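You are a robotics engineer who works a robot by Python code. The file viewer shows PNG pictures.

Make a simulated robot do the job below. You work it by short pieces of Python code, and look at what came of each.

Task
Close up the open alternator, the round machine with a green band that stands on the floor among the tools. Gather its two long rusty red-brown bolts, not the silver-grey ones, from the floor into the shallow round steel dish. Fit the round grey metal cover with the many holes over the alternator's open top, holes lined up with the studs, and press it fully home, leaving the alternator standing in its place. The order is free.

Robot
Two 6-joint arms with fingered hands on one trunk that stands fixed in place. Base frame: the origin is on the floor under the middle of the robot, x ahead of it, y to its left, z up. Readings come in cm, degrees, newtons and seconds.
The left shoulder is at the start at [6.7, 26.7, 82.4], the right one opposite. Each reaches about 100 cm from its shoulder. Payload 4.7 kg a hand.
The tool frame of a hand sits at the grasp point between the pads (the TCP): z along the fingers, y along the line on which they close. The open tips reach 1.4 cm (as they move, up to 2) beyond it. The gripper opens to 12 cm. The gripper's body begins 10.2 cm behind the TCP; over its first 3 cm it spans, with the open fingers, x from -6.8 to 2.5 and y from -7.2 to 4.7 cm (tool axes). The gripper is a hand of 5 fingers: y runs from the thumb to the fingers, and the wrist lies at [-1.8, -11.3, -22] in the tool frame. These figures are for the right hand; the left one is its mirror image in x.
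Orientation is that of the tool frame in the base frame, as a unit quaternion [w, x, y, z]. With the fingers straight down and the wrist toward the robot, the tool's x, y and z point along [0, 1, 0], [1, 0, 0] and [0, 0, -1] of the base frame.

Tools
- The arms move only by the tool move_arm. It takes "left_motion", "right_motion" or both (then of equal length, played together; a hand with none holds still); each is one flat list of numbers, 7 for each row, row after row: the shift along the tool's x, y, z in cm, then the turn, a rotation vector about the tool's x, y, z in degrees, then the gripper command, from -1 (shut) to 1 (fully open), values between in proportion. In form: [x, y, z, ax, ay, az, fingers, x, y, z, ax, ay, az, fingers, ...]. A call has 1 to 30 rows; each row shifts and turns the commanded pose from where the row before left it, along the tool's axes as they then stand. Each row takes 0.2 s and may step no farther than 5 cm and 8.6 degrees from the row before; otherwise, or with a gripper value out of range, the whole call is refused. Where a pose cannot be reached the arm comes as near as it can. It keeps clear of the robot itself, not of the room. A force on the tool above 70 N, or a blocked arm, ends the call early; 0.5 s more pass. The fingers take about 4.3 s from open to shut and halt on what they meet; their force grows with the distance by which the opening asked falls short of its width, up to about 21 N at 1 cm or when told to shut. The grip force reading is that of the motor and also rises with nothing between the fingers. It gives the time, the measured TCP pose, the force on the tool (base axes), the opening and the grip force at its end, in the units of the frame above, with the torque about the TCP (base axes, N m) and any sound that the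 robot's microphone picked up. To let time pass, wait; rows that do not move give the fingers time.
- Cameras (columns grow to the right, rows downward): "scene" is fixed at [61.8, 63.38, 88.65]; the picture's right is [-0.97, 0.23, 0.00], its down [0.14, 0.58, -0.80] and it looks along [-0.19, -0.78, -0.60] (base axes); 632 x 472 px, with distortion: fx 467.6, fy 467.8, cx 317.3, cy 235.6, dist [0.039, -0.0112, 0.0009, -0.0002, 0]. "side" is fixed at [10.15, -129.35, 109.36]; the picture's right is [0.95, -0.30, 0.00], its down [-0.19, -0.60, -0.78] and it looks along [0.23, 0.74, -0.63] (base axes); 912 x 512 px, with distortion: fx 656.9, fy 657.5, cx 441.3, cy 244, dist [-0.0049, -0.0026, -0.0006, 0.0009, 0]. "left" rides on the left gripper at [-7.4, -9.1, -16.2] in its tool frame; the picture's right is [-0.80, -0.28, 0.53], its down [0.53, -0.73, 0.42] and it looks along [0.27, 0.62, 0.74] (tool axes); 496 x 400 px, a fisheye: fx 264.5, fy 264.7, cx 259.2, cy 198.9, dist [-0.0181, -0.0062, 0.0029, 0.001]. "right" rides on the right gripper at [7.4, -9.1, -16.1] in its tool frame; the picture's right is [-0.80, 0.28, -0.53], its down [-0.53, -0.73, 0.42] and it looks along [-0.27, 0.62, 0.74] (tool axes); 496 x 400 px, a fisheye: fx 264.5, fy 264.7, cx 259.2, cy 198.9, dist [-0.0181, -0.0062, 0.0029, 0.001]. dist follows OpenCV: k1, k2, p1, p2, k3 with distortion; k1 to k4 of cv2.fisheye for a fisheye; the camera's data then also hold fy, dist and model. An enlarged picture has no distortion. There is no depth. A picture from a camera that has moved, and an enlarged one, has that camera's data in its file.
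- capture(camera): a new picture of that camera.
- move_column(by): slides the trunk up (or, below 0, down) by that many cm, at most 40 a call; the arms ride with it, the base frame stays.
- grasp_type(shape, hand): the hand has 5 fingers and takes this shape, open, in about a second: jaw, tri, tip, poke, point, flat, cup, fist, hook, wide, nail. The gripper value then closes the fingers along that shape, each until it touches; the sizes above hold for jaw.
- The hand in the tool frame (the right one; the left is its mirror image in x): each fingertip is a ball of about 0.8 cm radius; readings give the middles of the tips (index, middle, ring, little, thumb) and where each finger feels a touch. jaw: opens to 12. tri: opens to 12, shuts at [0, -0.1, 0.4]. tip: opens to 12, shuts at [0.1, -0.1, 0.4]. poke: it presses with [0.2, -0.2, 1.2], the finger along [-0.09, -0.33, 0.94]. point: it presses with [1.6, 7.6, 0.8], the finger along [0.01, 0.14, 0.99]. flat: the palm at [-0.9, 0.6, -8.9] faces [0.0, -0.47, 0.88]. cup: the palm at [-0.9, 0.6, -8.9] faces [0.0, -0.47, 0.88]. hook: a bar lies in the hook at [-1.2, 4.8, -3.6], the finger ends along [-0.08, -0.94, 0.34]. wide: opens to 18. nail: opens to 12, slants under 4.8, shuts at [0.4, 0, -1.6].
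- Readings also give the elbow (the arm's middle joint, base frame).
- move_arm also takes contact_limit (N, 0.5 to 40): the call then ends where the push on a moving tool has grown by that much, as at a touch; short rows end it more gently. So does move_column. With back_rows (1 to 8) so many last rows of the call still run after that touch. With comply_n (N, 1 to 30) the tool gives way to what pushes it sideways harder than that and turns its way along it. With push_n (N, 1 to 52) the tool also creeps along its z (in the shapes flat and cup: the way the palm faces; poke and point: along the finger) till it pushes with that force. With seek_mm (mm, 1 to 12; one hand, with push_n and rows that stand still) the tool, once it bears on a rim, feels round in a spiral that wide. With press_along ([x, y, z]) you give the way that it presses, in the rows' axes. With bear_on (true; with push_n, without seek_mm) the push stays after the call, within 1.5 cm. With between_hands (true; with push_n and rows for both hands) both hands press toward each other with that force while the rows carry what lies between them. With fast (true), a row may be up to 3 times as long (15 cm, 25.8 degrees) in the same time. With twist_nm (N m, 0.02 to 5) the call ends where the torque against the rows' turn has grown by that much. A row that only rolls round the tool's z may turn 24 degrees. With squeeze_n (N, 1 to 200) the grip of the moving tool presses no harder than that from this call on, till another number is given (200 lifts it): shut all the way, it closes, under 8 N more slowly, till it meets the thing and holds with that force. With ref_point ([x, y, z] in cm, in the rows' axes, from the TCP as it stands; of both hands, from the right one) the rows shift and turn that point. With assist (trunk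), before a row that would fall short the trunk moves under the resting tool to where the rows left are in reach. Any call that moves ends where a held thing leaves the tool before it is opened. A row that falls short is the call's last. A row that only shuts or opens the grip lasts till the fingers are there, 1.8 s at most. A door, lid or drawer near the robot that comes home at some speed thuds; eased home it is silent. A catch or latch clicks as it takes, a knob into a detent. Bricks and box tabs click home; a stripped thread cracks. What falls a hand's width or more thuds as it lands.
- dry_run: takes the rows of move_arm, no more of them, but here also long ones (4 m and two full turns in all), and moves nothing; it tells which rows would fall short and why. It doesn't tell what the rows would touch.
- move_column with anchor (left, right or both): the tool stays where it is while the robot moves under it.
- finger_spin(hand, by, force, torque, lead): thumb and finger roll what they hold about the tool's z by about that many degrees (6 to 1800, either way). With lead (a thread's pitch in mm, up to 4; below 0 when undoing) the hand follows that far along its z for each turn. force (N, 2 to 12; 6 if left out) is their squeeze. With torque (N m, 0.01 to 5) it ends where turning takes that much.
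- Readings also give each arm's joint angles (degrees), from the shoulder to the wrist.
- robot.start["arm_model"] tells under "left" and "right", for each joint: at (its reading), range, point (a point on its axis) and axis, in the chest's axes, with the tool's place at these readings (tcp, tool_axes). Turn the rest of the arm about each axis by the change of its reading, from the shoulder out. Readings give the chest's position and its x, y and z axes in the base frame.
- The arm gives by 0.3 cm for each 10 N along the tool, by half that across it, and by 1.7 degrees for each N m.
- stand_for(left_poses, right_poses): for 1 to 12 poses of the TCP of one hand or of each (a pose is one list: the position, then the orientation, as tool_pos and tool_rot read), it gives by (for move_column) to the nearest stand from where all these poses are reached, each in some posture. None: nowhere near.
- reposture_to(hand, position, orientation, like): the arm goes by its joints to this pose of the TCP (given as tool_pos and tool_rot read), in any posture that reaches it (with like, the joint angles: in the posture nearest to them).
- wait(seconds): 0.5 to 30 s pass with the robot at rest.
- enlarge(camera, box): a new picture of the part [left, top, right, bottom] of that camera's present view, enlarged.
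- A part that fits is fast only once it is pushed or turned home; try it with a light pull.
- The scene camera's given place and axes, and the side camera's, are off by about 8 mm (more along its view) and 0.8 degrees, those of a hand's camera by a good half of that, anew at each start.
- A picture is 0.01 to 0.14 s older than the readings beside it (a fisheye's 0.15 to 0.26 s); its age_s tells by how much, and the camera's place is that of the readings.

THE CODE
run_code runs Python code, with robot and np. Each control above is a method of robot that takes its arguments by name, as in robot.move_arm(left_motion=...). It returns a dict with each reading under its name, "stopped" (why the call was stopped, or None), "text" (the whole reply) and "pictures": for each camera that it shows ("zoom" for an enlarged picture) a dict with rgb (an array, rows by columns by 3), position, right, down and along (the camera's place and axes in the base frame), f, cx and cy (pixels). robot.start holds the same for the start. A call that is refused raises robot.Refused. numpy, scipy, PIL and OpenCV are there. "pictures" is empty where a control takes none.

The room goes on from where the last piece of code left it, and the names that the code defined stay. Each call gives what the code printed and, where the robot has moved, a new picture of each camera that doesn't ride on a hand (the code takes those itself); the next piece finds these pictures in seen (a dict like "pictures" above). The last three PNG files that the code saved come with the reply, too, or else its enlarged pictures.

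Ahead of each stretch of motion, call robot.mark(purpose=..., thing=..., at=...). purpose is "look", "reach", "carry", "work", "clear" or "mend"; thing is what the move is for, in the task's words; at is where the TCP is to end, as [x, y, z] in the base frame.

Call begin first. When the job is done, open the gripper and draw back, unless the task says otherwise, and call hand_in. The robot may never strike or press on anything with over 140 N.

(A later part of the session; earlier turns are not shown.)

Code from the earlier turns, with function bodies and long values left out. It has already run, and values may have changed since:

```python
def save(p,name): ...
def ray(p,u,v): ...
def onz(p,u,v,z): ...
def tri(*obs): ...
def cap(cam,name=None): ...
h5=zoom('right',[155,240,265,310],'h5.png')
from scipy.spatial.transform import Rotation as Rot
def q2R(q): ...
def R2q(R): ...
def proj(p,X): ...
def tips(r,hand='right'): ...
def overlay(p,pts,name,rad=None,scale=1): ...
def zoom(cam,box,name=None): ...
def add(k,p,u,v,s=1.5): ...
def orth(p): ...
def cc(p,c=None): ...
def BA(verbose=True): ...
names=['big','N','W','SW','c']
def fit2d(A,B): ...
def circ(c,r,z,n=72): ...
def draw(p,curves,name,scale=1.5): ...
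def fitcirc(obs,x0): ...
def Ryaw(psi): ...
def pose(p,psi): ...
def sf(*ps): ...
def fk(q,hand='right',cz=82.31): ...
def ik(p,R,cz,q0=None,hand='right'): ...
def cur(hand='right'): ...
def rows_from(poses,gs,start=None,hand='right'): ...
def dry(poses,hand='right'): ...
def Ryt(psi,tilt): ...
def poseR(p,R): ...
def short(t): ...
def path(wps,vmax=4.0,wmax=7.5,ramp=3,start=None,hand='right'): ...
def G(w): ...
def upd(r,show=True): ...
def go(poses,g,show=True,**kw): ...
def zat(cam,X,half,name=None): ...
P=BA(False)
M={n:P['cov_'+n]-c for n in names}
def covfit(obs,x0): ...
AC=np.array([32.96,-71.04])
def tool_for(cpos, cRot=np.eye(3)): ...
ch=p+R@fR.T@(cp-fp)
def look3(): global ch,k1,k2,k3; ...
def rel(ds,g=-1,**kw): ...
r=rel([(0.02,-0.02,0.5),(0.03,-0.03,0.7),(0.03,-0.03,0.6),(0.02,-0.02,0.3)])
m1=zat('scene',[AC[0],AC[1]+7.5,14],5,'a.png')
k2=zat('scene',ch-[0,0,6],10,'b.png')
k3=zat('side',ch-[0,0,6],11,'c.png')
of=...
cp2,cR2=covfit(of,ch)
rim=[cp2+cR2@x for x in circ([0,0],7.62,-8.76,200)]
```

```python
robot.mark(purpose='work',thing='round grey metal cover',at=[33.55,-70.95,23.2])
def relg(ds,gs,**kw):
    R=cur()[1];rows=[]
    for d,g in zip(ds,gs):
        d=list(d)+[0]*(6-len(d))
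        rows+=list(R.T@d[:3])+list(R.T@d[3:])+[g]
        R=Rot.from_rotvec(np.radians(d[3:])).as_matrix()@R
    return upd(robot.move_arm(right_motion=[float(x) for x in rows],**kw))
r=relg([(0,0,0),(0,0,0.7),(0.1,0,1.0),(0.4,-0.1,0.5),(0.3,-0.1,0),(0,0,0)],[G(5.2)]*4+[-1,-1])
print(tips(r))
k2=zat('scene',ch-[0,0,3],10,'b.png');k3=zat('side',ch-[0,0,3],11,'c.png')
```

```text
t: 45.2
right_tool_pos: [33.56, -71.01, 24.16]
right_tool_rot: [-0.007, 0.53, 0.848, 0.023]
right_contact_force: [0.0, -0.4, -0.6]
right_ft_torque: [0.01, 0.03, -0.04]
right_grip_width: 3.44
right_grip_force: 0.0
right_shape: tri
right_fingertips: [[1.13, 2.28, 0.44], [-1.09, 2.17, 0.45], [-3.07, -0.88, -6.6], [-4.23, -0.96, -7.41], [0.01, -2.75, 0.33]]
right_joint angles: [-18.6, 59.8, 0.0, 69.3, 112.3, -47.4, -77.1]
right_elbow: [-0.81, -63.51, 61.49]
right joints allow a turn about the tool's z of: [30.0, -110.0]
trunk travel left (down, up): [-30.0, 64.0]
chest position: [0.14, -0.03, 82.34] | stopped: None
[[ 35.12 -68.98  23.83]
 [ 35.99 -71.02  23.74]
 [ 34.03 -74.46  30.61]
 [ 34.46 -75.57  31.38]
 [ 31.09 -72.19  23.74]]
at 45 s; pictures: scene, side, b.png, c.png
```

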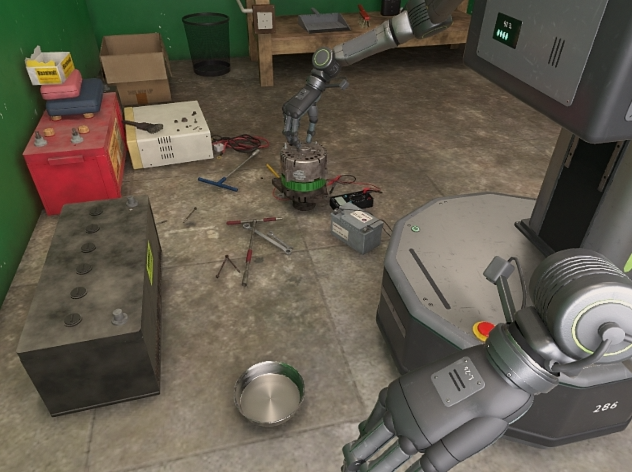

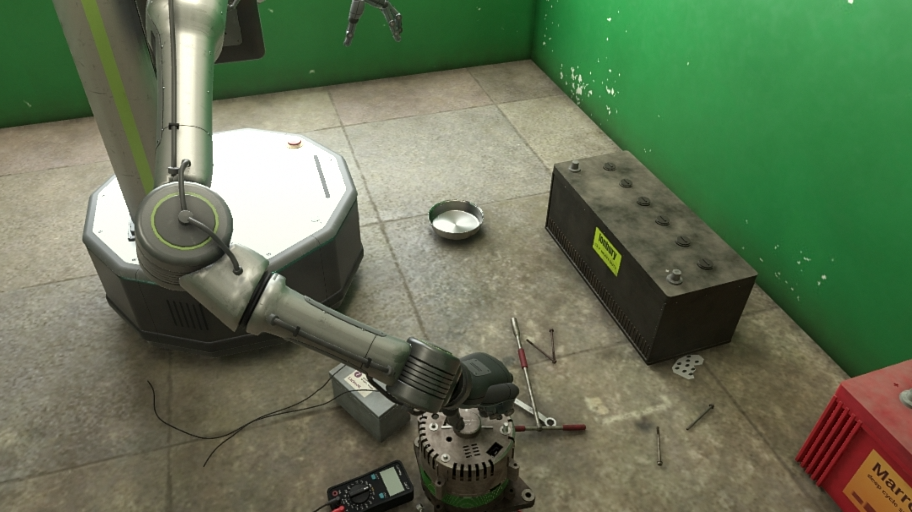

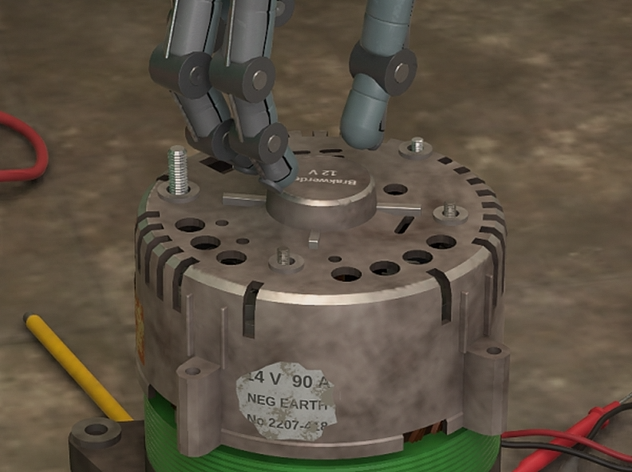

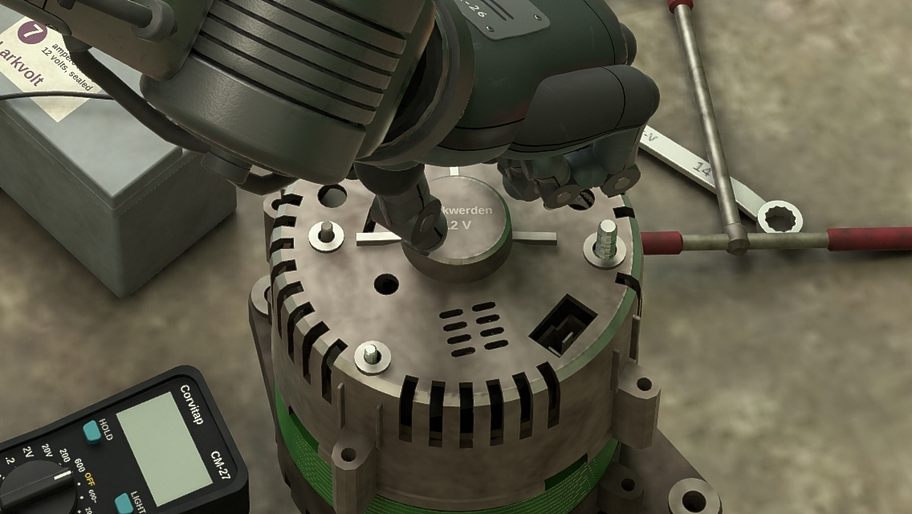

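```python
r=rel([(0,0,-0.07)]*6)
print(tips(r))
if r['right_grip_width']<1.0:
    r=rel([(0,0,0)]*1+[(-0.04,0.02,0)]*4+[(0,0,0)]*10,push_n=52,press_along=[float(x) for x in cur()[1].T@[0,0,-1]])
    print(tips(r))
m1=zat('scene',[AC[0],AC[1]+7.5,14],5,'a.png');k2=zat('scene',ch-[0,0,6],10,'b.png');k3=zat('side',ch-[0,0,6],11,'c.png')
```

```text
t: 48.1
right_tool_pos: [33.51, -70.9, 23.72]
right_tool_rot: [-0.007, 0.53, 0.848, 0.023]
right_contact_force: [0.2, 0.8, 0.1]
right_ft_torque: [0.02, -0.02, 0.01]
right_grip_width: 0.0
right_grip_force: 2.6
right_shape: tri
right_fingertips: [[1.06, 0.4, 0.45], [-1.04, 0.39, 0.41], [-2.84, -0.71, -7.25], [-4.41, -0.81, -7.92], [0.03, -0.8, 0.32]]
right_joint angles: [-18.1, 59.2, 0.0, 68.5, 112.0, -47.7, -77.7]
right_elbow: [-0.54, -63.2, 61.38]
right joints allow a turn about the tool's z of: [30.0, -110.0]
trunk travel left (down, up): [-30.0, 64.0]
chest position: [0.14, -0.03, 82.34] | stopped: None
[[ 33.41 -69.75  23.32]
 [ 34.32 -71.64  23.29]
 [ 34.03 -74.1   30.84]
 [ 34.62 -75.58  31.45]
 [ 32.78 -71.21  23.38]]
t: 51.3
right_tool_pos: [33.26, -70.99, 23.04]
right_tool_rot: [-0.01, 0.528, 0.849, 0.021]
right_contact_force: [-10.6, -2.9, 51.8]
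right_mean force: [-10.3, -3.85, 50.3]
right_ft_torque: [0.11, 0.49, 0.05]
right_grip_width: 0.0
right_grip_force: 21.7
right_shape: tri
right_fingertips: [[1.1, 0.21, 0.41], [-1.23, 0.09, 0.37], [-3.02, -0.52, -7.79], [-4.44, -0.55, -8.43], [-0.01, -0.52, 0.26]]
right_touch: [[0.7, 0.3, 1.0], -, -, -, [0.35, -0.59, 0.99]]
right_joint angles: [-16.5, 57.9, 0.0, 65.6, 111.0, -49.4, -79.0]
right_elbow: [0.32, -62.71, 60.23]
right joints allow a turn about the tool's z of: [30.0, -100.0]
trunk travel left (down, up): [-30.0, 64.0]
chest position: [-0.11, 0.3, 82.32]
heard: snap | stopped: None
[[ 32.96 -69.89  22.68]
 [ 33.89 -72.04  22.62]
 [ 34.09 -74.29  30.69]
 [ 34.69 -75.6   31.27]
 [ 32.8  -71.22  22.77]]
at 51 s; pictures: scene, side, a.png, b.png, c.png
```

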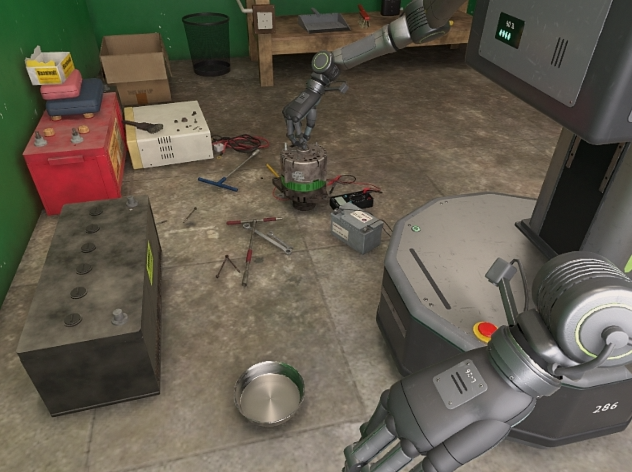

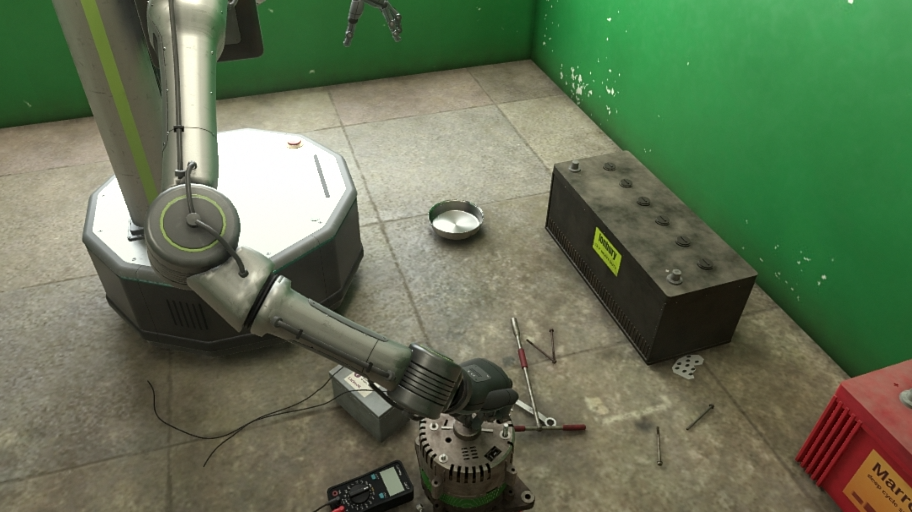

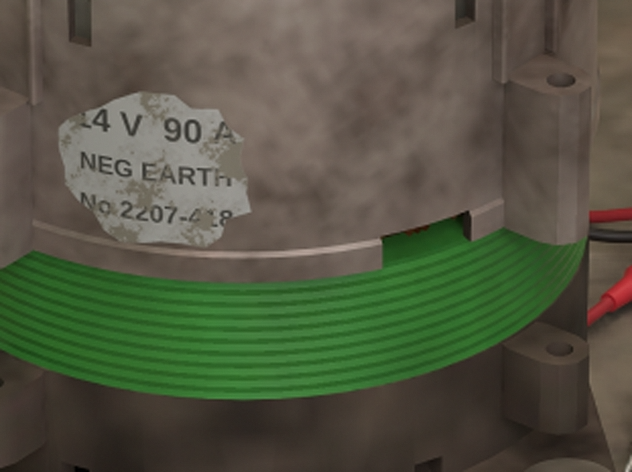

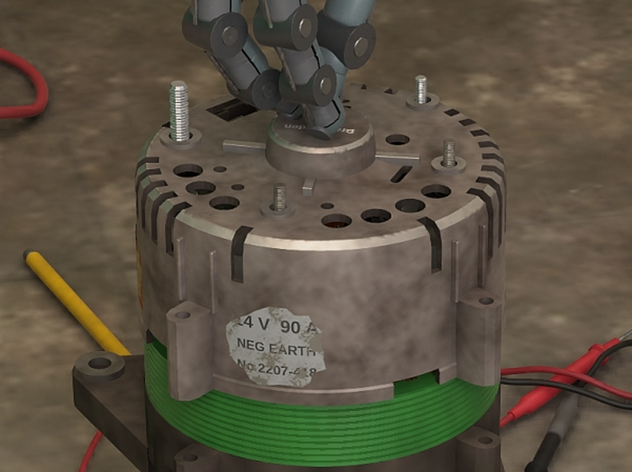

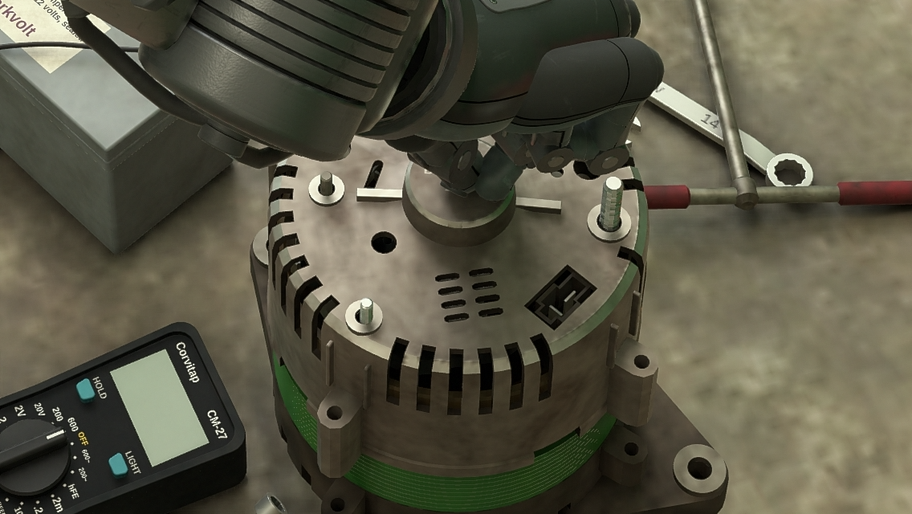

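```python
of=[(k2,'N',279,208),(k2,'W',449,163),(k2,'SW',422,100),(k2,'C',182,314),(k2,'D',486,300),
 (k3,'big',608,223),(k3,'W',326,190),(k3,'SW',364,316.5),(k3,'A',334.5,412.5),(k3,'B',641.5,362)]
cp2,cR2=covfit(of,ch)
robot.mark(purpose='work',thing='round grey metal cover',at=[32.85,-70.85,22.0])
r=relg([(0,0,0.8),(0,0,1.2),(0,0,1.0),(-0.2,0,0.1),(0,0,0)],[-1,-1,-1,G(5.6),G(5.6)])
print(tips(r))
```

```text
cover [ 32.94 -71.12  21.76   0.06   0.14  -1.82] res [-0.8 -0.9 -0.2  0.3  0.6 -0.1  1.4  0.4 -0.1  0.6  1.  -0.8  0.2 -0.9
 -0.2  0.4 -0.3  0.8  0.2  0.3]
t: 52.9
right_tool_pos: [33.14, -70.92, 23.88]
right_tool_rot: [-0.009, 0.53, 0.848, 0.023]
right_contact_force: [0.7, 0.5, -0.1]
right_ft_torque: [-0.01, 0.0, 0.01]
right_grip_width: 5.31
right_grip_force: 0.1
right_shape: tri
right_fingertips: [[1.01, 3.53, 0.53], [-1.11, 3.57, 0.5], [-3.01, -0.9, -6.69], [-4.37, -0.78, -7.6], [0.0, -3.67, 0.35]]
right_joint angles: [-18.9, 59.6, 0.0, 69.4, 112.1, -47.4, -77.2]
right_elbow: [-0.72, -63.47, 61.75]
right joints allow a turn about the tool's z of: [30.0, -110.0]
trunk travel left (down, up): [-30.0, 64.0]
chest position: [0.12, -0.07, 82.35] | stopped: None
[[ 35.87 -68.44  23.49]
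 [ 36.84 -70.33  23.44]
 [ 33.59 -74.34  30.42]
 [ 34.29 -75.55  31.27]
 [ 29.84 -72.51  23.42]]
at 53 s; pictures: scene, side
```

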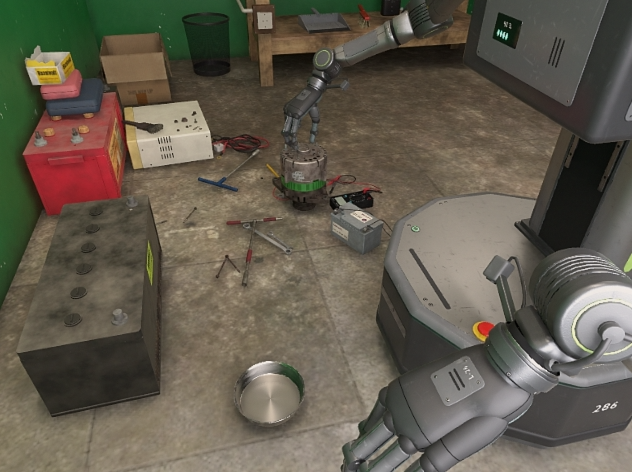

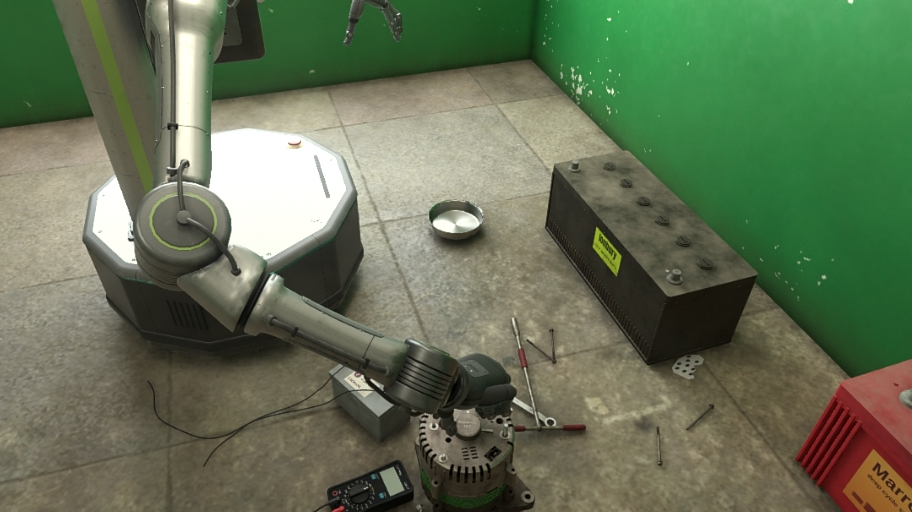

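```python
r=relg([(-0.2,0.05,-0.6),(-0.1,0.03,-0.9),(0,0,-0.5),(0,0,0),(0,0,0)],[G(5.3)]*3+[-1,-1])
r=rel([(0,0,0.14)]*4+[(0,0,0)]*2)
m1=zat('scene',[AC[0],AC[1]+7.5,14],5,'a.png');k3=zat('side',ch-[0,0,6],11,'c.png')
```

```text
t: 55.9
right_tool_pos: [32.87, -70.64, 21.76]
right_tool_rot: [-0.01, 0.529, 0.848, 0.022]
right_contact_force: [0.5, 3.2, -0.2]
right_mean force: [0.2, 2.0, 0.23]
right_ft_torque: [0.01, -0.02, 0.01]
right_grip_width: 3.3
right_grip_force: 21.0
right_shape: tri
right_fingertips: [[1.09, 2.11, 0.45], [-1.06, 2.43, 0.35], [-2.82, -0.81, -7.47], [-4.26, -0.71, -8.15], [0.08, -2.64, 0.33]]
right_touch: [[0.7, 1.7, 0.4], [-1.01, 1.89, 0.56], -, -, [0.0, -2.07, 0.41]]
right_joint angles: [-17.4, 57.2, 0.0, 66.4, 111.1, -48.2, -79.6]
right_elbow: [-0.71, -62.31, 59.64]
right joints allow a turn about the tool's z of: [30.0, -110.0]
trunk travel left (down, up): [-30.0, 64.0]
chest position: [0.12, -0.06, 82.35] | stopped: None
t: 57.2
right_tool_pos: [32.76, -70.58, 21.83]
right_tool_rot: [-0.011, 0.53, 0.848, 0.023]
right_contact_force: [2.0, 3.6, -9.8]
right_mean force: [1.85, 4.09, -8.77]
right_ft_torque: [0.01, 0.0, 0.03]
right_grip_width: 3.18
right_grip_force: 21.1
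right_shape: tri
right_fingertips: [[1.06, 2.27, 0.56], [-1.04, 2.66, 0.48], [-3.0, -0.52, -7.83], [-4.38, -0.68, -8.36], [0.12, -2.64, 0.2]]
right_touch: [[0.66, 1.86, 0.43], [-0.98, 1.96, 0.68], -, -, [-0.11, -1.96, 0.3]]
right_joint angles: [-17.9, 57.5, 0.0, 67.1, 111.3, -47.9, -79.3]
right_elbow: [-0.52, -62.62, 60.24]
right joints allow a turn about the tool's z of: [30.0, -110.0]
trunk travel left (down, up): [-30.0, 64.0]
chest position: [0.2, -0.05, 82.33] | stopped: None
at 57 s; pictures: scene, side, a.png, c.png
```

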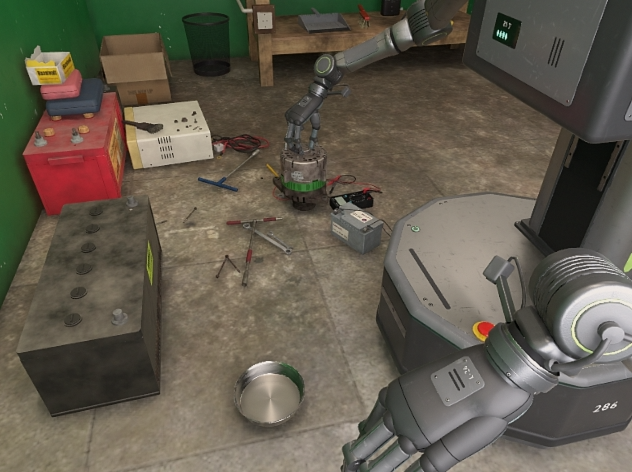

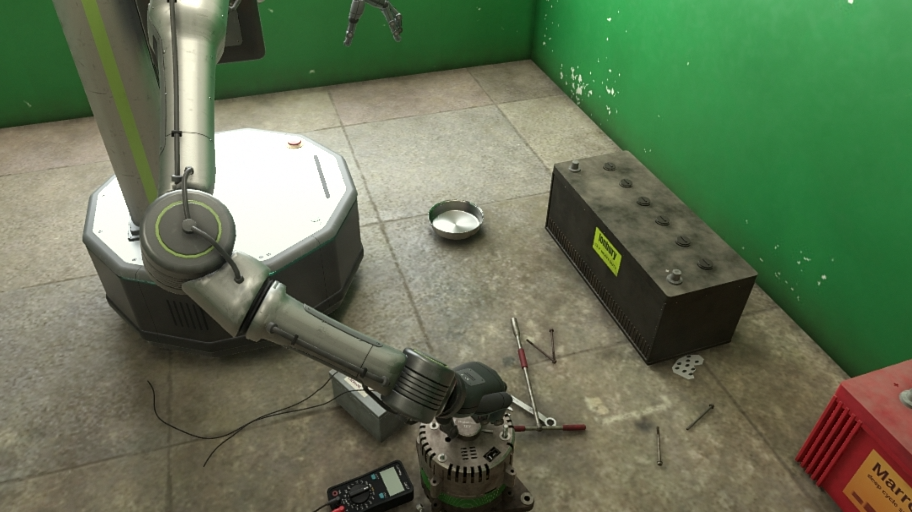

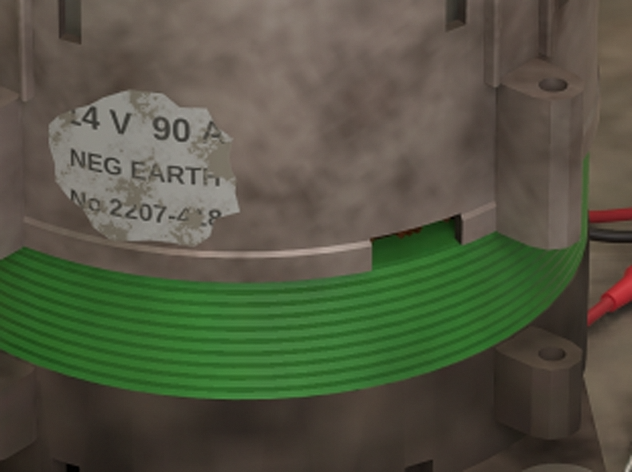

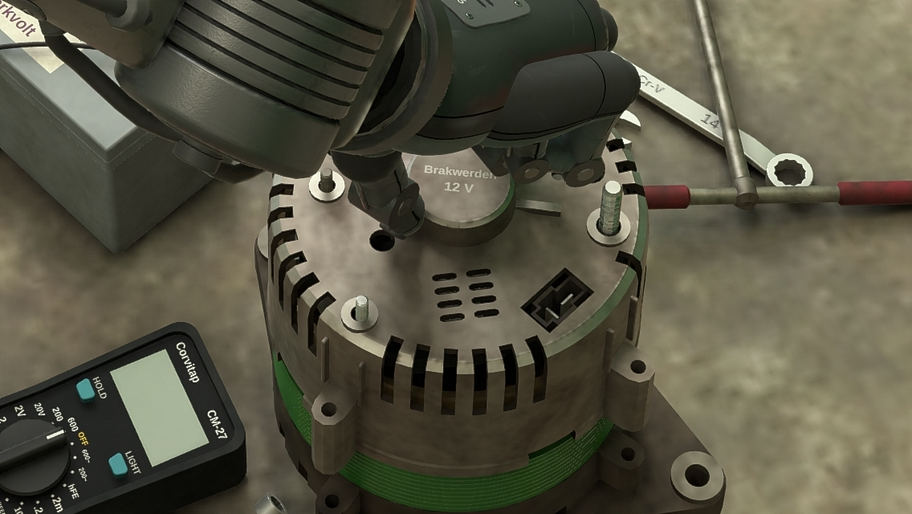

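```python
robot.mark(purpose='clear',thing='round grey metal cover',at=[34.5,-69.0,29.0])
r=relg([(0,0.1,-0.4),(0,0,0),(0,0,1.0),(0,0,2.0),(0.6,0.5,2.6),(1.1,1.0,1.6)],[G(5.6)]*6)
b2h,b2t=P['b2_head'],P['b2_thr'];u2=(b2t-b2h)[:2];u2/=np.linalg.norm(u2)
g2=b2h[:2]+3.6*u2;Y2=np.degrees(np.arctan2(-u2[1],-u2[0]))-90
print(g2,Y2)
robot.mark(purpose='reach',thing='long rusty red-brown bolt',at=[float(g2[0]),float(g2[1]),0.0])
upd(robot.grasp_type(shape='nail',hand='right'))
ps=path([([50,-55,27],Ryaw(3)),([g2[0],g2[1],19],Ryaw(Y2))],vmax=3.3)
print(len(ps),dry(ps)[:80])
r=go(ps,G(1.7))
print(tips(r))
```

```text
t: 59.0
right_tool_pos: [34.18, -69.08, 29.11]
right_tool_rot: [-0.009, 0.529, 0.848, 0.023]
right_contact_force: [0.1, 0.5, -0.8]
right_ft_torque: [0.02, 0.01, 0.0]
right_grip_width: 5.64
right_grip_force: 0.1
right_shape: tri
right_fingertips: [[1.0, 3.71, 0.42], [-1.1, 3.68, 0.48], [-2.86, -0.78, -6.58], [-4.28, -0.97, -7.42], [-0.02, -3.79, 0.37]]
right_joint angles: [-23.4, 65.7, 0.0, 80.7, 111.9, -42.9, -67.5]
right_elbow: [-2.06, -65.33, 65.9]
right joints allow a turn about the tool's z of: [20.0, -110.0]
trunk travel left (down, up): [-30.0, 64.0]
chest position: [0.21, -0.13, 82.25] | stopped: None
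[ 63.61 -42.17] -20.61889128127575
t: 59.9
right_tool_pos: [34.2, -69.08, 29.11]
right_tool_rot: [-0.01, 0.53, 0.848, 0.022]
right_contact_force: [-0.4, 0.5, 0.0]
right_ft_torque: [0.04, -0.02, 0.01]
right_grip_width: 11.48
right_grip_force: 0.1
right_shape: nail
right_fingertips: [[0.0, 6.33, 0.55], [-1.02, -0.52, -5.27], [-2.86, -0.78, -6.58], [-4.28, -0.97, -7.42], [0.01, -6.85, 0.33]]
right_joint angles: [-23.4, 65.7, 0.0, 80.6, 112.1, -43.0, -67.6]
right_elbow: [-2.06, -65.33, 65.9]
trunk travel left (down, up): [-30.0, 64.0]
chest position: [0.21, -0.13, 82.25] | stopped: None
15 every row is in reach
right fingertips at the last pose, as now bent (base frame
t: 64.2
right_tool_pos: [63.83, -42.17, 19.05]
right_tool_rot: [0.0, 0.822, 0.569, 0.004]
right_contact_force: [-0.2, -0.7, -0.3]
right_ft_torque: [-0.01, -0.01, 0.02]
right_grip_width: 1.65
right_grip_force: 0.2
right_shape: nail
right_fingertips: [[0.3, 1.8, -1.41], [-0.99, -0.42, -5.58], [-3.02, -0.77, -6.56], [-4.31, -1.07, -7.3], [0.31, -1.84, -1.71]]
right_joint angles: [12.2, 17.8, 0.0, 79.5, 3.1, -57.0, 25.2]
right_elbow: [19.62, -39.18, 43.49]
right joints allow a turn about the tool's z of: [110.0, -110.0]
trunk travel left (down, up): [-30.0, 64.0]
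chest position: [0.24, 0.07, 82.37] | stopped: None
[[ 65.61 -42.53  20.47]
 [ 63.05 -42.97  24.62]
 [ 62.   -44.76  25.59]
 [ 61.26 -45.86  26.32]
 [ 62.21 -41.24  20.75]]
at 64 s; pictures: scene, side
```

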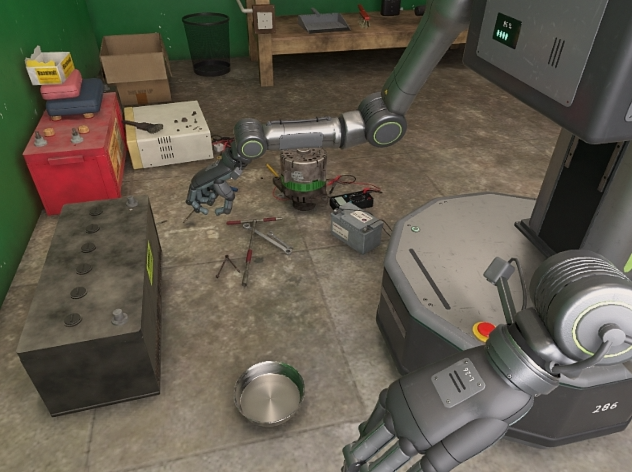

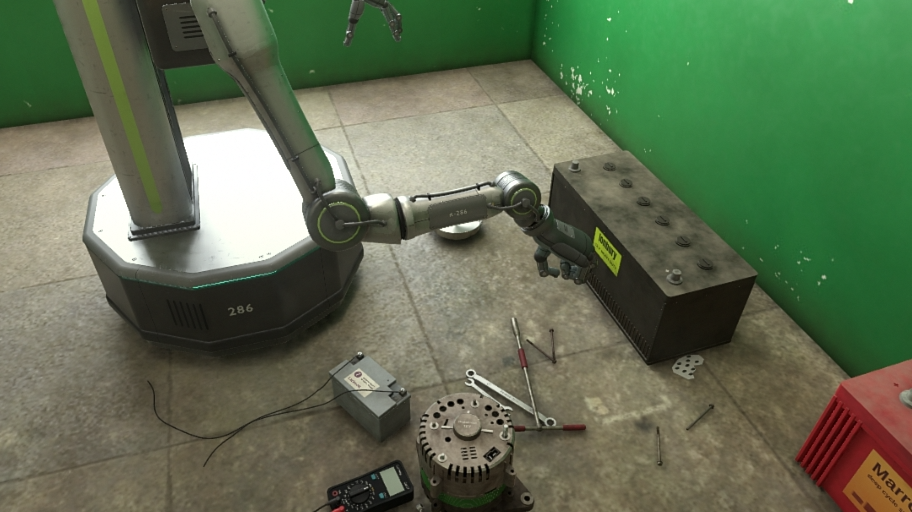

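```python
r=upd(robot.move_column(by=-12))
T2=tips(r);print(T2)
bm=np.array([62.5,-42.5,0.5])
n1=zat('right',bm,8,'a.png');n2=zat('scene',bm+[0,0,4],9,'b.png');n3=zat('side',bm+[0,0,4],9,'c.png')
print('b2',short(dry([(np.array([g2[0],g2[1],-1.0]),Ryaw(Y2))])))
print('b1',short(dry([(np.array([60.3,-44.1,5]),Ryaw(21.6)),(np.array([60.3,-44.1,-1.0]),Ryaw(21.6))])))
for psi,tilt in [(75,25),(80,20),(85,20),(90,15),(90,20),(85,25),(100,15)]:
    R=Ryt(psi,tilt)
    print(psi,tilt,[short(dry([(np.array([60,-20,12.]),Ryt(psi*.6,tilt*.6)),(np.array([56.2,y,9]),R),(np.array([56.2,y,1]),R)])) for y in (2,3.5,5,6)])
```

```text
t: 66.3
right_tool_pos: [63.89, -42.3, 7.15]
right_tool_rot: [0.0, 0.822, 0.569, 0.004]
right_contact_force: [0.2, -0.3, 0.2]
right_ft_torque: [0.02, 0.03, 0.01]
right_grip_width: 1.66
right_grip_force: 0.0
right_shape: nail
right_fingertips: [[0.3, 1.8, -1.41], [-0.99, -0.42, -5.58], [-3.02, -0.77, -6.56], [-4.31, -1.07, -7.3], [0.31, -1.84, -1.71]]
right_joint angles: [12.3, 17.9, 0.0, 79.4, 3.2, -57.0, 25.2]
right_elbow: [19.74, -39.41, 31.45]
trunk travel left (down, up): [-18.0, 76.0]
chest position: [0.06, 0.01, 70.51] | stopped: None
[[ 65.67 -42.66   8.57]
 [ 63.11 -43.1   12.72]
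 [ 62.06 -44.89  13.69]
 [ 61.32 -45.99  14.42]
 [ 62.27 -41.37   8.85]]
b2 OK
b1 OK
75 25 ["row 2, 3|robot's body|19.4", "row 2, 3|robot's body|21.0", "row 2, 3|robot's body|22.5", "row 2, 3|robot's body|23.5"]
80 20 ["row 2, 3|robot's body|18.2", "row 2, 3|robot's body|19.8", "row 2, 3|robot's body|21.4", "row 2, 3|robot's body|22.5"]
85 20 ["row 2, 3|robot's body|16.1", "row 2, 3|robot's body|17.9", "row 2, 3|robot's body|19.7", "row 2, 3|robot's body|20.7"]
90 15 ["row 2, 3|robot's body|14.4", "row 2, 3|robot's body|16.4", "row 2, 3|robot's body|18.2", "row 2, 3|robot's body|19.3"]
90 20 ["row 2, 3|robot's body|13.2", "row 2, 3|robot's body|15.5", "row 2, 3|robot's body|17.4", "row 2, 3|robot's body|18.6"]
85 25 ["row 2, 3|robot's body|15.4", "row 2, 3|robot's body|17.3", "row 2, 3|robot's body|19.0", "row 2, 3|robot's body|20.2"]
100 15 ['OK', 'OK', 'OK', 'OK']
at 66 s; pictures: scene, side, a.png, b.png, c.png
```

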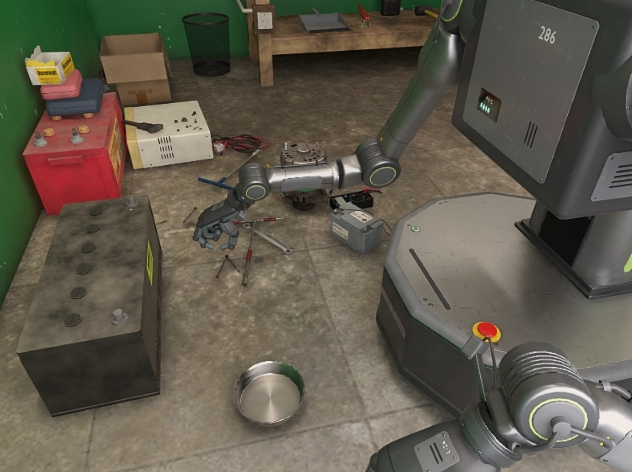

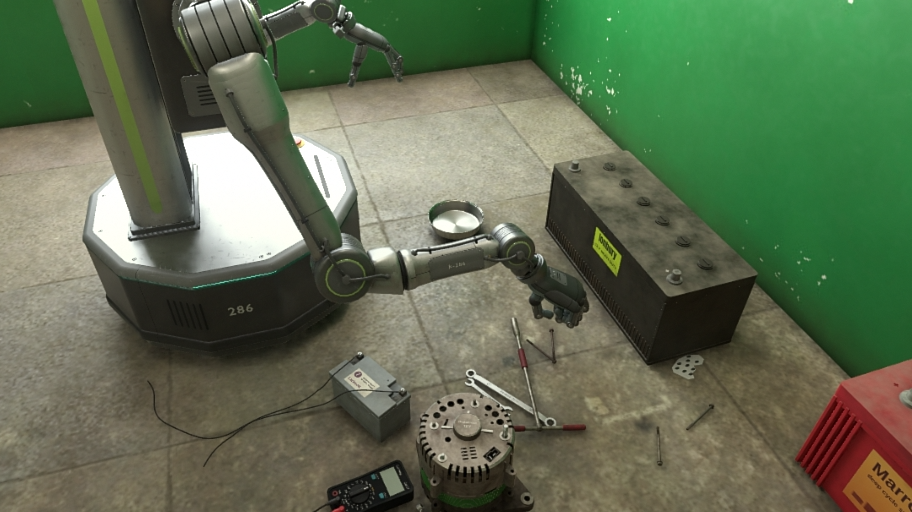

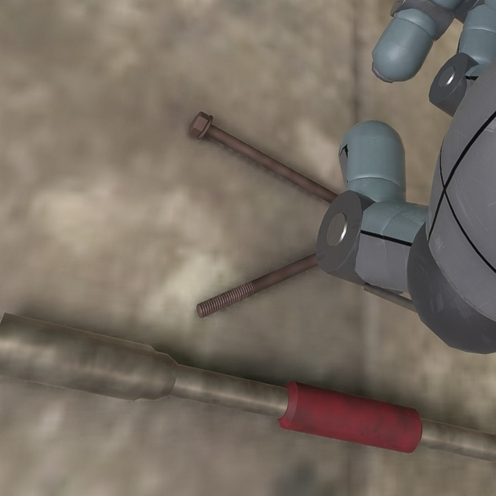

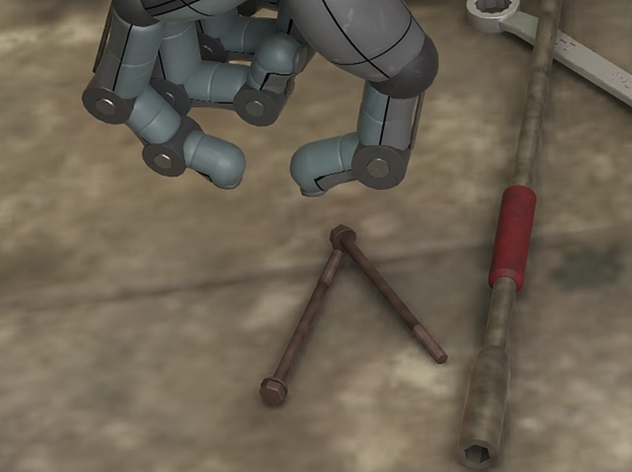

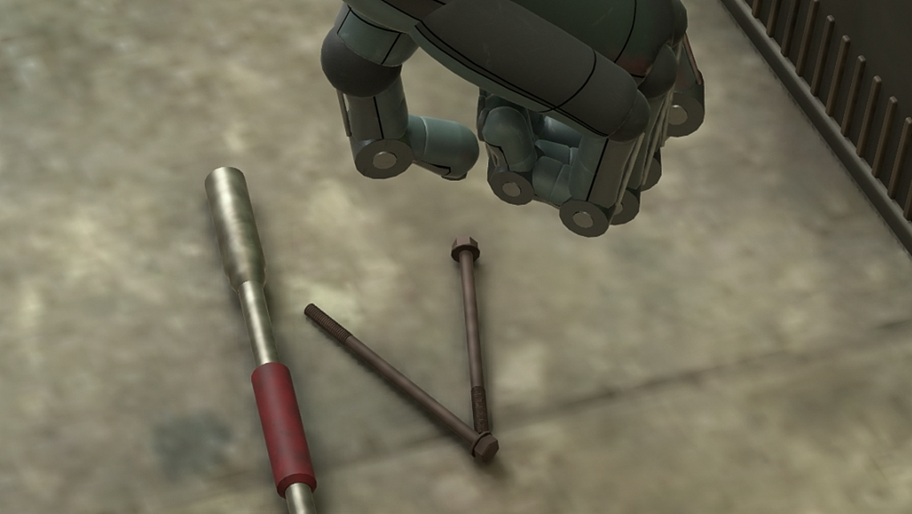

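```python
p,R=cur()
def tool(X): return R.T@(X-p)
for nm,o in [('thumb knuckle +x face',((cc(n1),338,230),(cc(n2),378,168))),('thumb tip',((cc(n1),373,150),(cc(n2),312,168),(cc(n3),451,150))),('index tip',((cc(n1),398,57),(cc(n2),226,166))),('thumb nail',((cc(n2),309,194),(cc(n3),457,178)))]:
    X,e=tri(*o);print(nm,tool(X),e)
print('b2head',onz(cc(n1),201,125,0.6),P['b2_head'],'b1tip',onz(cc(n1),199,311,.3),P['b1_tip'])
print('b2 shaft',[onz(cc(q),u,v,z) for q,u,v,z in [(n1,220,135,.55),(n1,330,196,.43),(n2,283,372,.55),(n2,327,281,.38),(n3,467,262,.55),(n3,479,387,.38)]])
print('b1 shaft',[onz(cc(q),u,v,z) for q,u,v,z in [(n1,252,288,.36),(n1,315,261,.45),(n2,352,247,.55),(n2,417,328,.36),(n3,472,438,.55),(n3,350,341,.36)]])
print('wrench',[onz(cc(h5),u,v,1.1) for u,v in [(149,43),(212,96),(300,175)]],onz(cc(n1),283,427,1.1),onz(cc(n1),289,382,1.1))
for psi,tilt in [(95,15),(95,20),(100,10),(100,20),(105,5),(105,10),(105,15),(110,0),(110,5),(110,10),(115,0),(115,5)]:
    Rr=Ryt(psi,tilt)
    print(psi,tilt,[short(dry([(np.array([60,-20,12.]),Ryt(psi*.65,tilt*.6)),(np.array([56.2,y,8]),Rr),(np.array([56.2,y,1]),Rr)])) for y in (3.5,5,6.5)])
```

```text
thumb knuckle +x face [ 0.64 -4.26 -2.21] [0.1 0.1]
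thumb tip [ 0.24 -1.74 -1.73] [0.21 0.11 0.16]
index tip [ 0.18  1.71 -1.4 ] [0.2 0.2]
thumb nail [ 0.27 -1.52 -0.36] [0.03 0.03]
b2head [ 65.02 -39.11   0.6 ] [ 64.88 -38.8    0.62] b1tip [ 58.68 -39.86   0.3 ] [ 58.53 -39.67   0.32]
b2 shaft [array([ 64.75, -39.92,   0.55]), array([ 62.85, -44.9 ,   0.43]), array([ 64.41, -39.92,   0.55]), array([ 62.41, -45.12,   0.38]), array([ 64.7 , -39.41,   0.55]), array([ 62.7 , -44.76,   0.38])]
b1 shaft [array([ 59.4 , -41.73,   0.36]), array([ 60.36, -44.25,   0.45]), array([ 61.3 , -46.8 ,   0.55]), array([ 59.28, -41.6 ,   0.36]), array([ 61.42, -46.91,   0.55]), array([ 59.31, -41.48,   0.36])]
wrench [array([ 55.7 , -42.77,   1.1 ]), array([ 54.72, -47.65,   1.1 ]), array([ 53.02, -54.78,   1.1 ])] [ 55.23 -42.83   1.1 ] [ 56.48 -43.     1.1 ]
95 15 ['OK', 'OK', "row 2|robot's body|12.7"]
95 20 ['OK', 'OK', 'OK']
100 10 ['OK', 'OK', "row 2|robot's body|0.6"]
100 20 ['OK', 'row 3|is stretched|0.6', 'row 3|is stretched|1.1']
105 5 ['OK', 'OK', "row 2, 3|robot's body|2.1"]
105 10 ['OK', 'OK', 'OK']
105 15 ['row 3|is stretched|0.3', 'row 3|is stretched|0.9', 'row 3|is stretched|1.2']
110 0 ["row 2|robot's body|1.1", "row 2, 3|robot's body|2.6", "row 2, 3|robot's body|4.2"]
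110 5 ['OK', 'OK', 'row 3|is stretched|0.4']
110 10 ['row 3|is stretched|0.4', 'row 3|is stretched|1.1', 'row 3|is stretched|1.5']
115 0 ['OK', "row 2|robot's body|1.7", "row 2, 3|robot's body|3.2"]
115 5 ['row 3|is stretched|0.5', 'row 3|is stretched|1.1', 'row 3|is stretched|1.8']
at 66 s; pictures: scene, side
```

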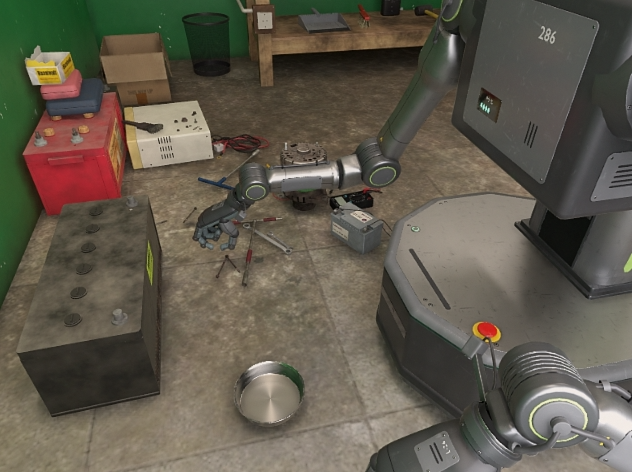

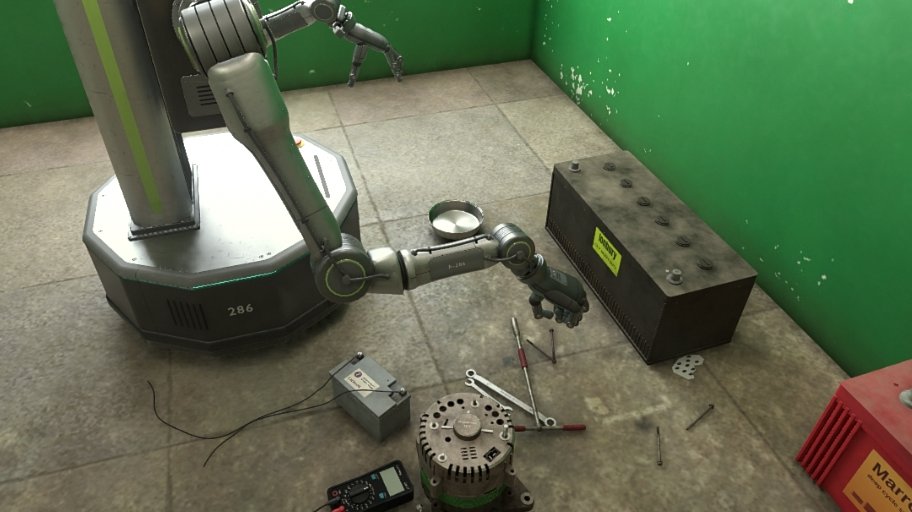

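```python
R2=Ryaw(Y2)
gp=np.r_[b2h[:2]+2.9*u2,0]+R2[:,1]*0.12-R2[:,0]*0.32
robot.mark(purpose='reach',thing='long rusty red-brown bolt',at=[float(gp[0]),float(gp[1]),-0.5])
r=go(path([([gp[0],gp[1],3],R2),([gp[0],gp[1],0.1],R2)],vmax=1.8,ramp=3),G(1.65))
print(tips(r))
n1=zat('right',[gp[0],gp[1],0.5],5,'a.png');n2=zat('scene',[62.5,-41.5,1],6,'b.png');n3=zat('side',[62.5,-41.5,1],6,'c.png')
```

```text
t: 68.0
right_tool_pos: [63.73, -41.85, -0.05]
right_tool_rot: [0.002, 0.822, 0.57, -0.001]
right_contact_force: [-0.1, -0.2, -0.4]
right_ft_torque: [0.02, 0.01, 0.0]
right_grip_width: 1.66
right_grip_force: 0.1
right_shape: nail
right_fingertips: [[0.3, 1.8, -1.41], [-0.99, -0.42, -5.58], [-3.02, -0.77, -6.56], [-4.31, -1.07, -7.3], [0.31, -1.84, -1.71]]
right_joint angles: [14.2, 15.2, 0.0, 64.8, 0.0, -44.6, 25.7]
right_elbow: [21.2, -37.45, 31.45]
right joints allow a turn about the tool's z of: [90.0, -80.0]
trunk travel left (down, up): [-18.0, 76.0]
chest position: [0.06, 0.01, 70.5] | stopped: None
[[ 65.52 -42.19   1.36]
 [ 62.99 -42.61   5.53]
 [ 61.95 -44.38   6.52]
 [ 61.21 -45.48   7.26]
 [ 62.11 -40.91   1.65]]
at 68 s; pictures: scene, side, a.png, b.png, c.png
```

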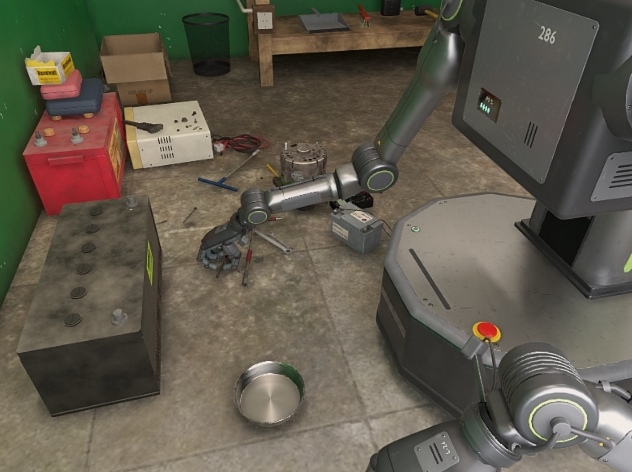

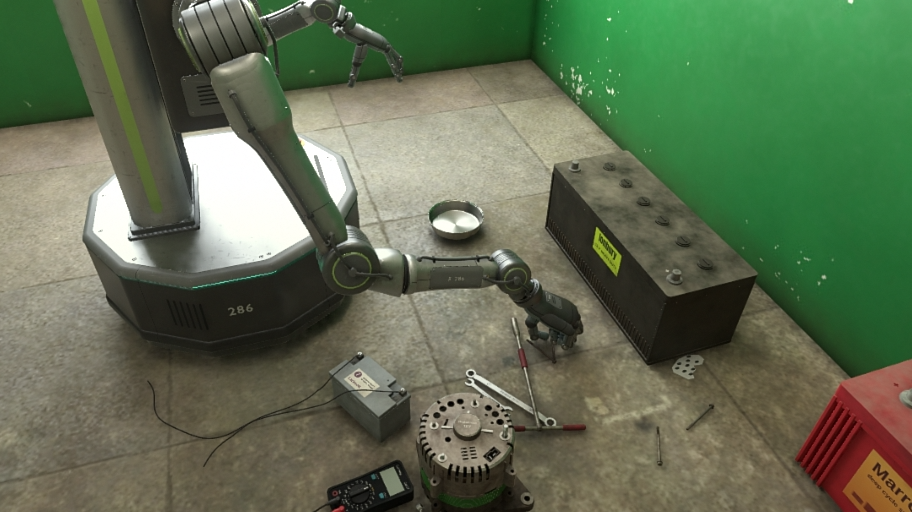

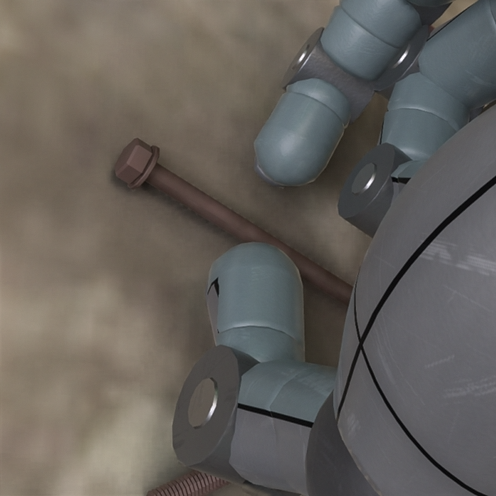

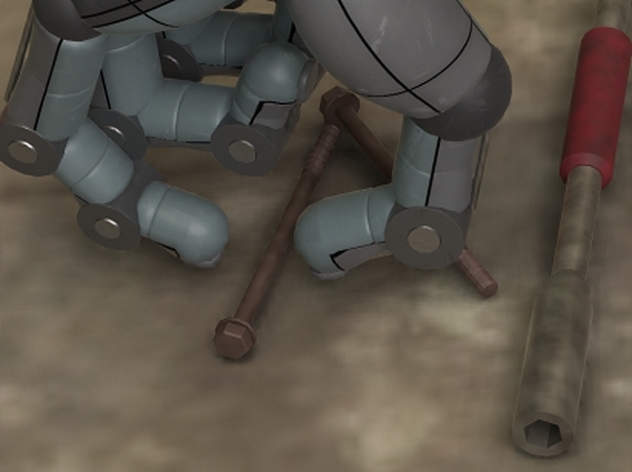

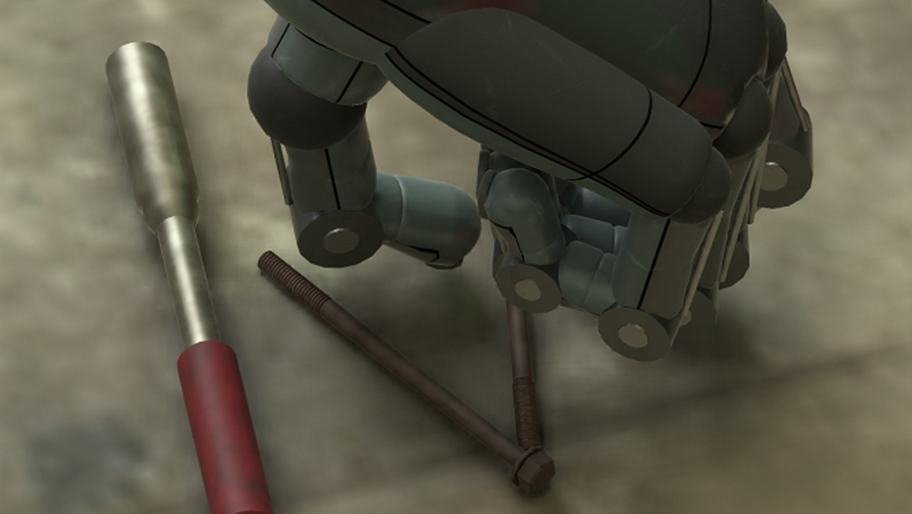

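```python
r=rel([(0,0,0)]*5,g=G(1.65),push_n=3)
r=rel([(0,0,0)]*6,g=-1,push_n=3,squeeze_n=5)
print(tips(r))
n1=zat('right',[gp[0],gp[1],0.5],5,'a.png');n2=zat('scene',[62.5,-41.5,1],6,'b.png')
```

```text
t: 69.3
right_tool_pos: [63.71, -41.83, -0.55]
right_tool_rot: [0.003, 0.822, 0.57, -0.001]
right_contact_force: [0.2, -0.4, 1.3]
right_mean force: [0.09, -0.13, 0.28]
right_ft_torque: [-0.02, -0.01, -0.01]
right_grip_width: 1.65
right_grip_force: 0.0
right_shape: nail
right_fingertips: [[0.29, 1.64, -1.48], [-0.99, -0.42, -5.58], [-3.02, -0.77, -6.56], [-4.31, -1.07, -7.3], [0.31, -1.84, -1.71]]
right_touch: [[0.81, 1.21, -0.62], -, -, -, -]
right_joint angles: [14.4, 15.1, 0.0, 63.5, -0.3, -43.4, 25.8]
right_elbow: [21.25, -36.95, 31.39]
right joints allow a turn about the tool's z of: [80.0, -80.0]
trunk travel left (down, up): [-18.0, 76.0]
chest position: [0.05, 0.02, 70.51] | stopped: None
t: 71.7
right_tool_pos: [63.7, -41.83, -0.6]
right_tool_rot: [0.002, 0.822, 0.57, -0.001]
right_contact_force: [-0.4, -0.5, 3.2]
right_mean force: [0.17, -0.45, 2.45]
right_ft_torque: [0.02, -0.03, 0.01]
right_grip_width: 0.0
right_grip_force: 5.0
right_shape: nail
right_fingertips: [[0.54, 0.72, -1.45], [-1.07, -0.36, -6.75], [-2.87, -0.7, -7.59], [-4.42, -0.77, -8.21], [0.38, -0.93, -1.72]]
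right_touch: [[0.63, 0.28, -1.24], -, -, -, [0.28, -0.2, -1.26]]
right_joint angles: [14.4, 15.1, 0.0, 63.3, -0.3, -43.3, 25.9]
right_elbow: [21.25, -36.95, 31.39]
right joints allow a turn about the tool's z of: [80.0, -80.0]
trunk travel left (down, up): [-18.0, 76.0]
chest position: [0.04, 0.03, 70.5] | stopped: None
[[ 64.56 -41.57   0.85]
 [ 62.98 -42.68   6.15]
 [ 62.03 -44.24   7.  ]
 [ 61.42 -45.66   7.63]
 [ 62.96 -41.14   1.12]]
at 72 s; pictures: scene, side, a.png, b.png
```

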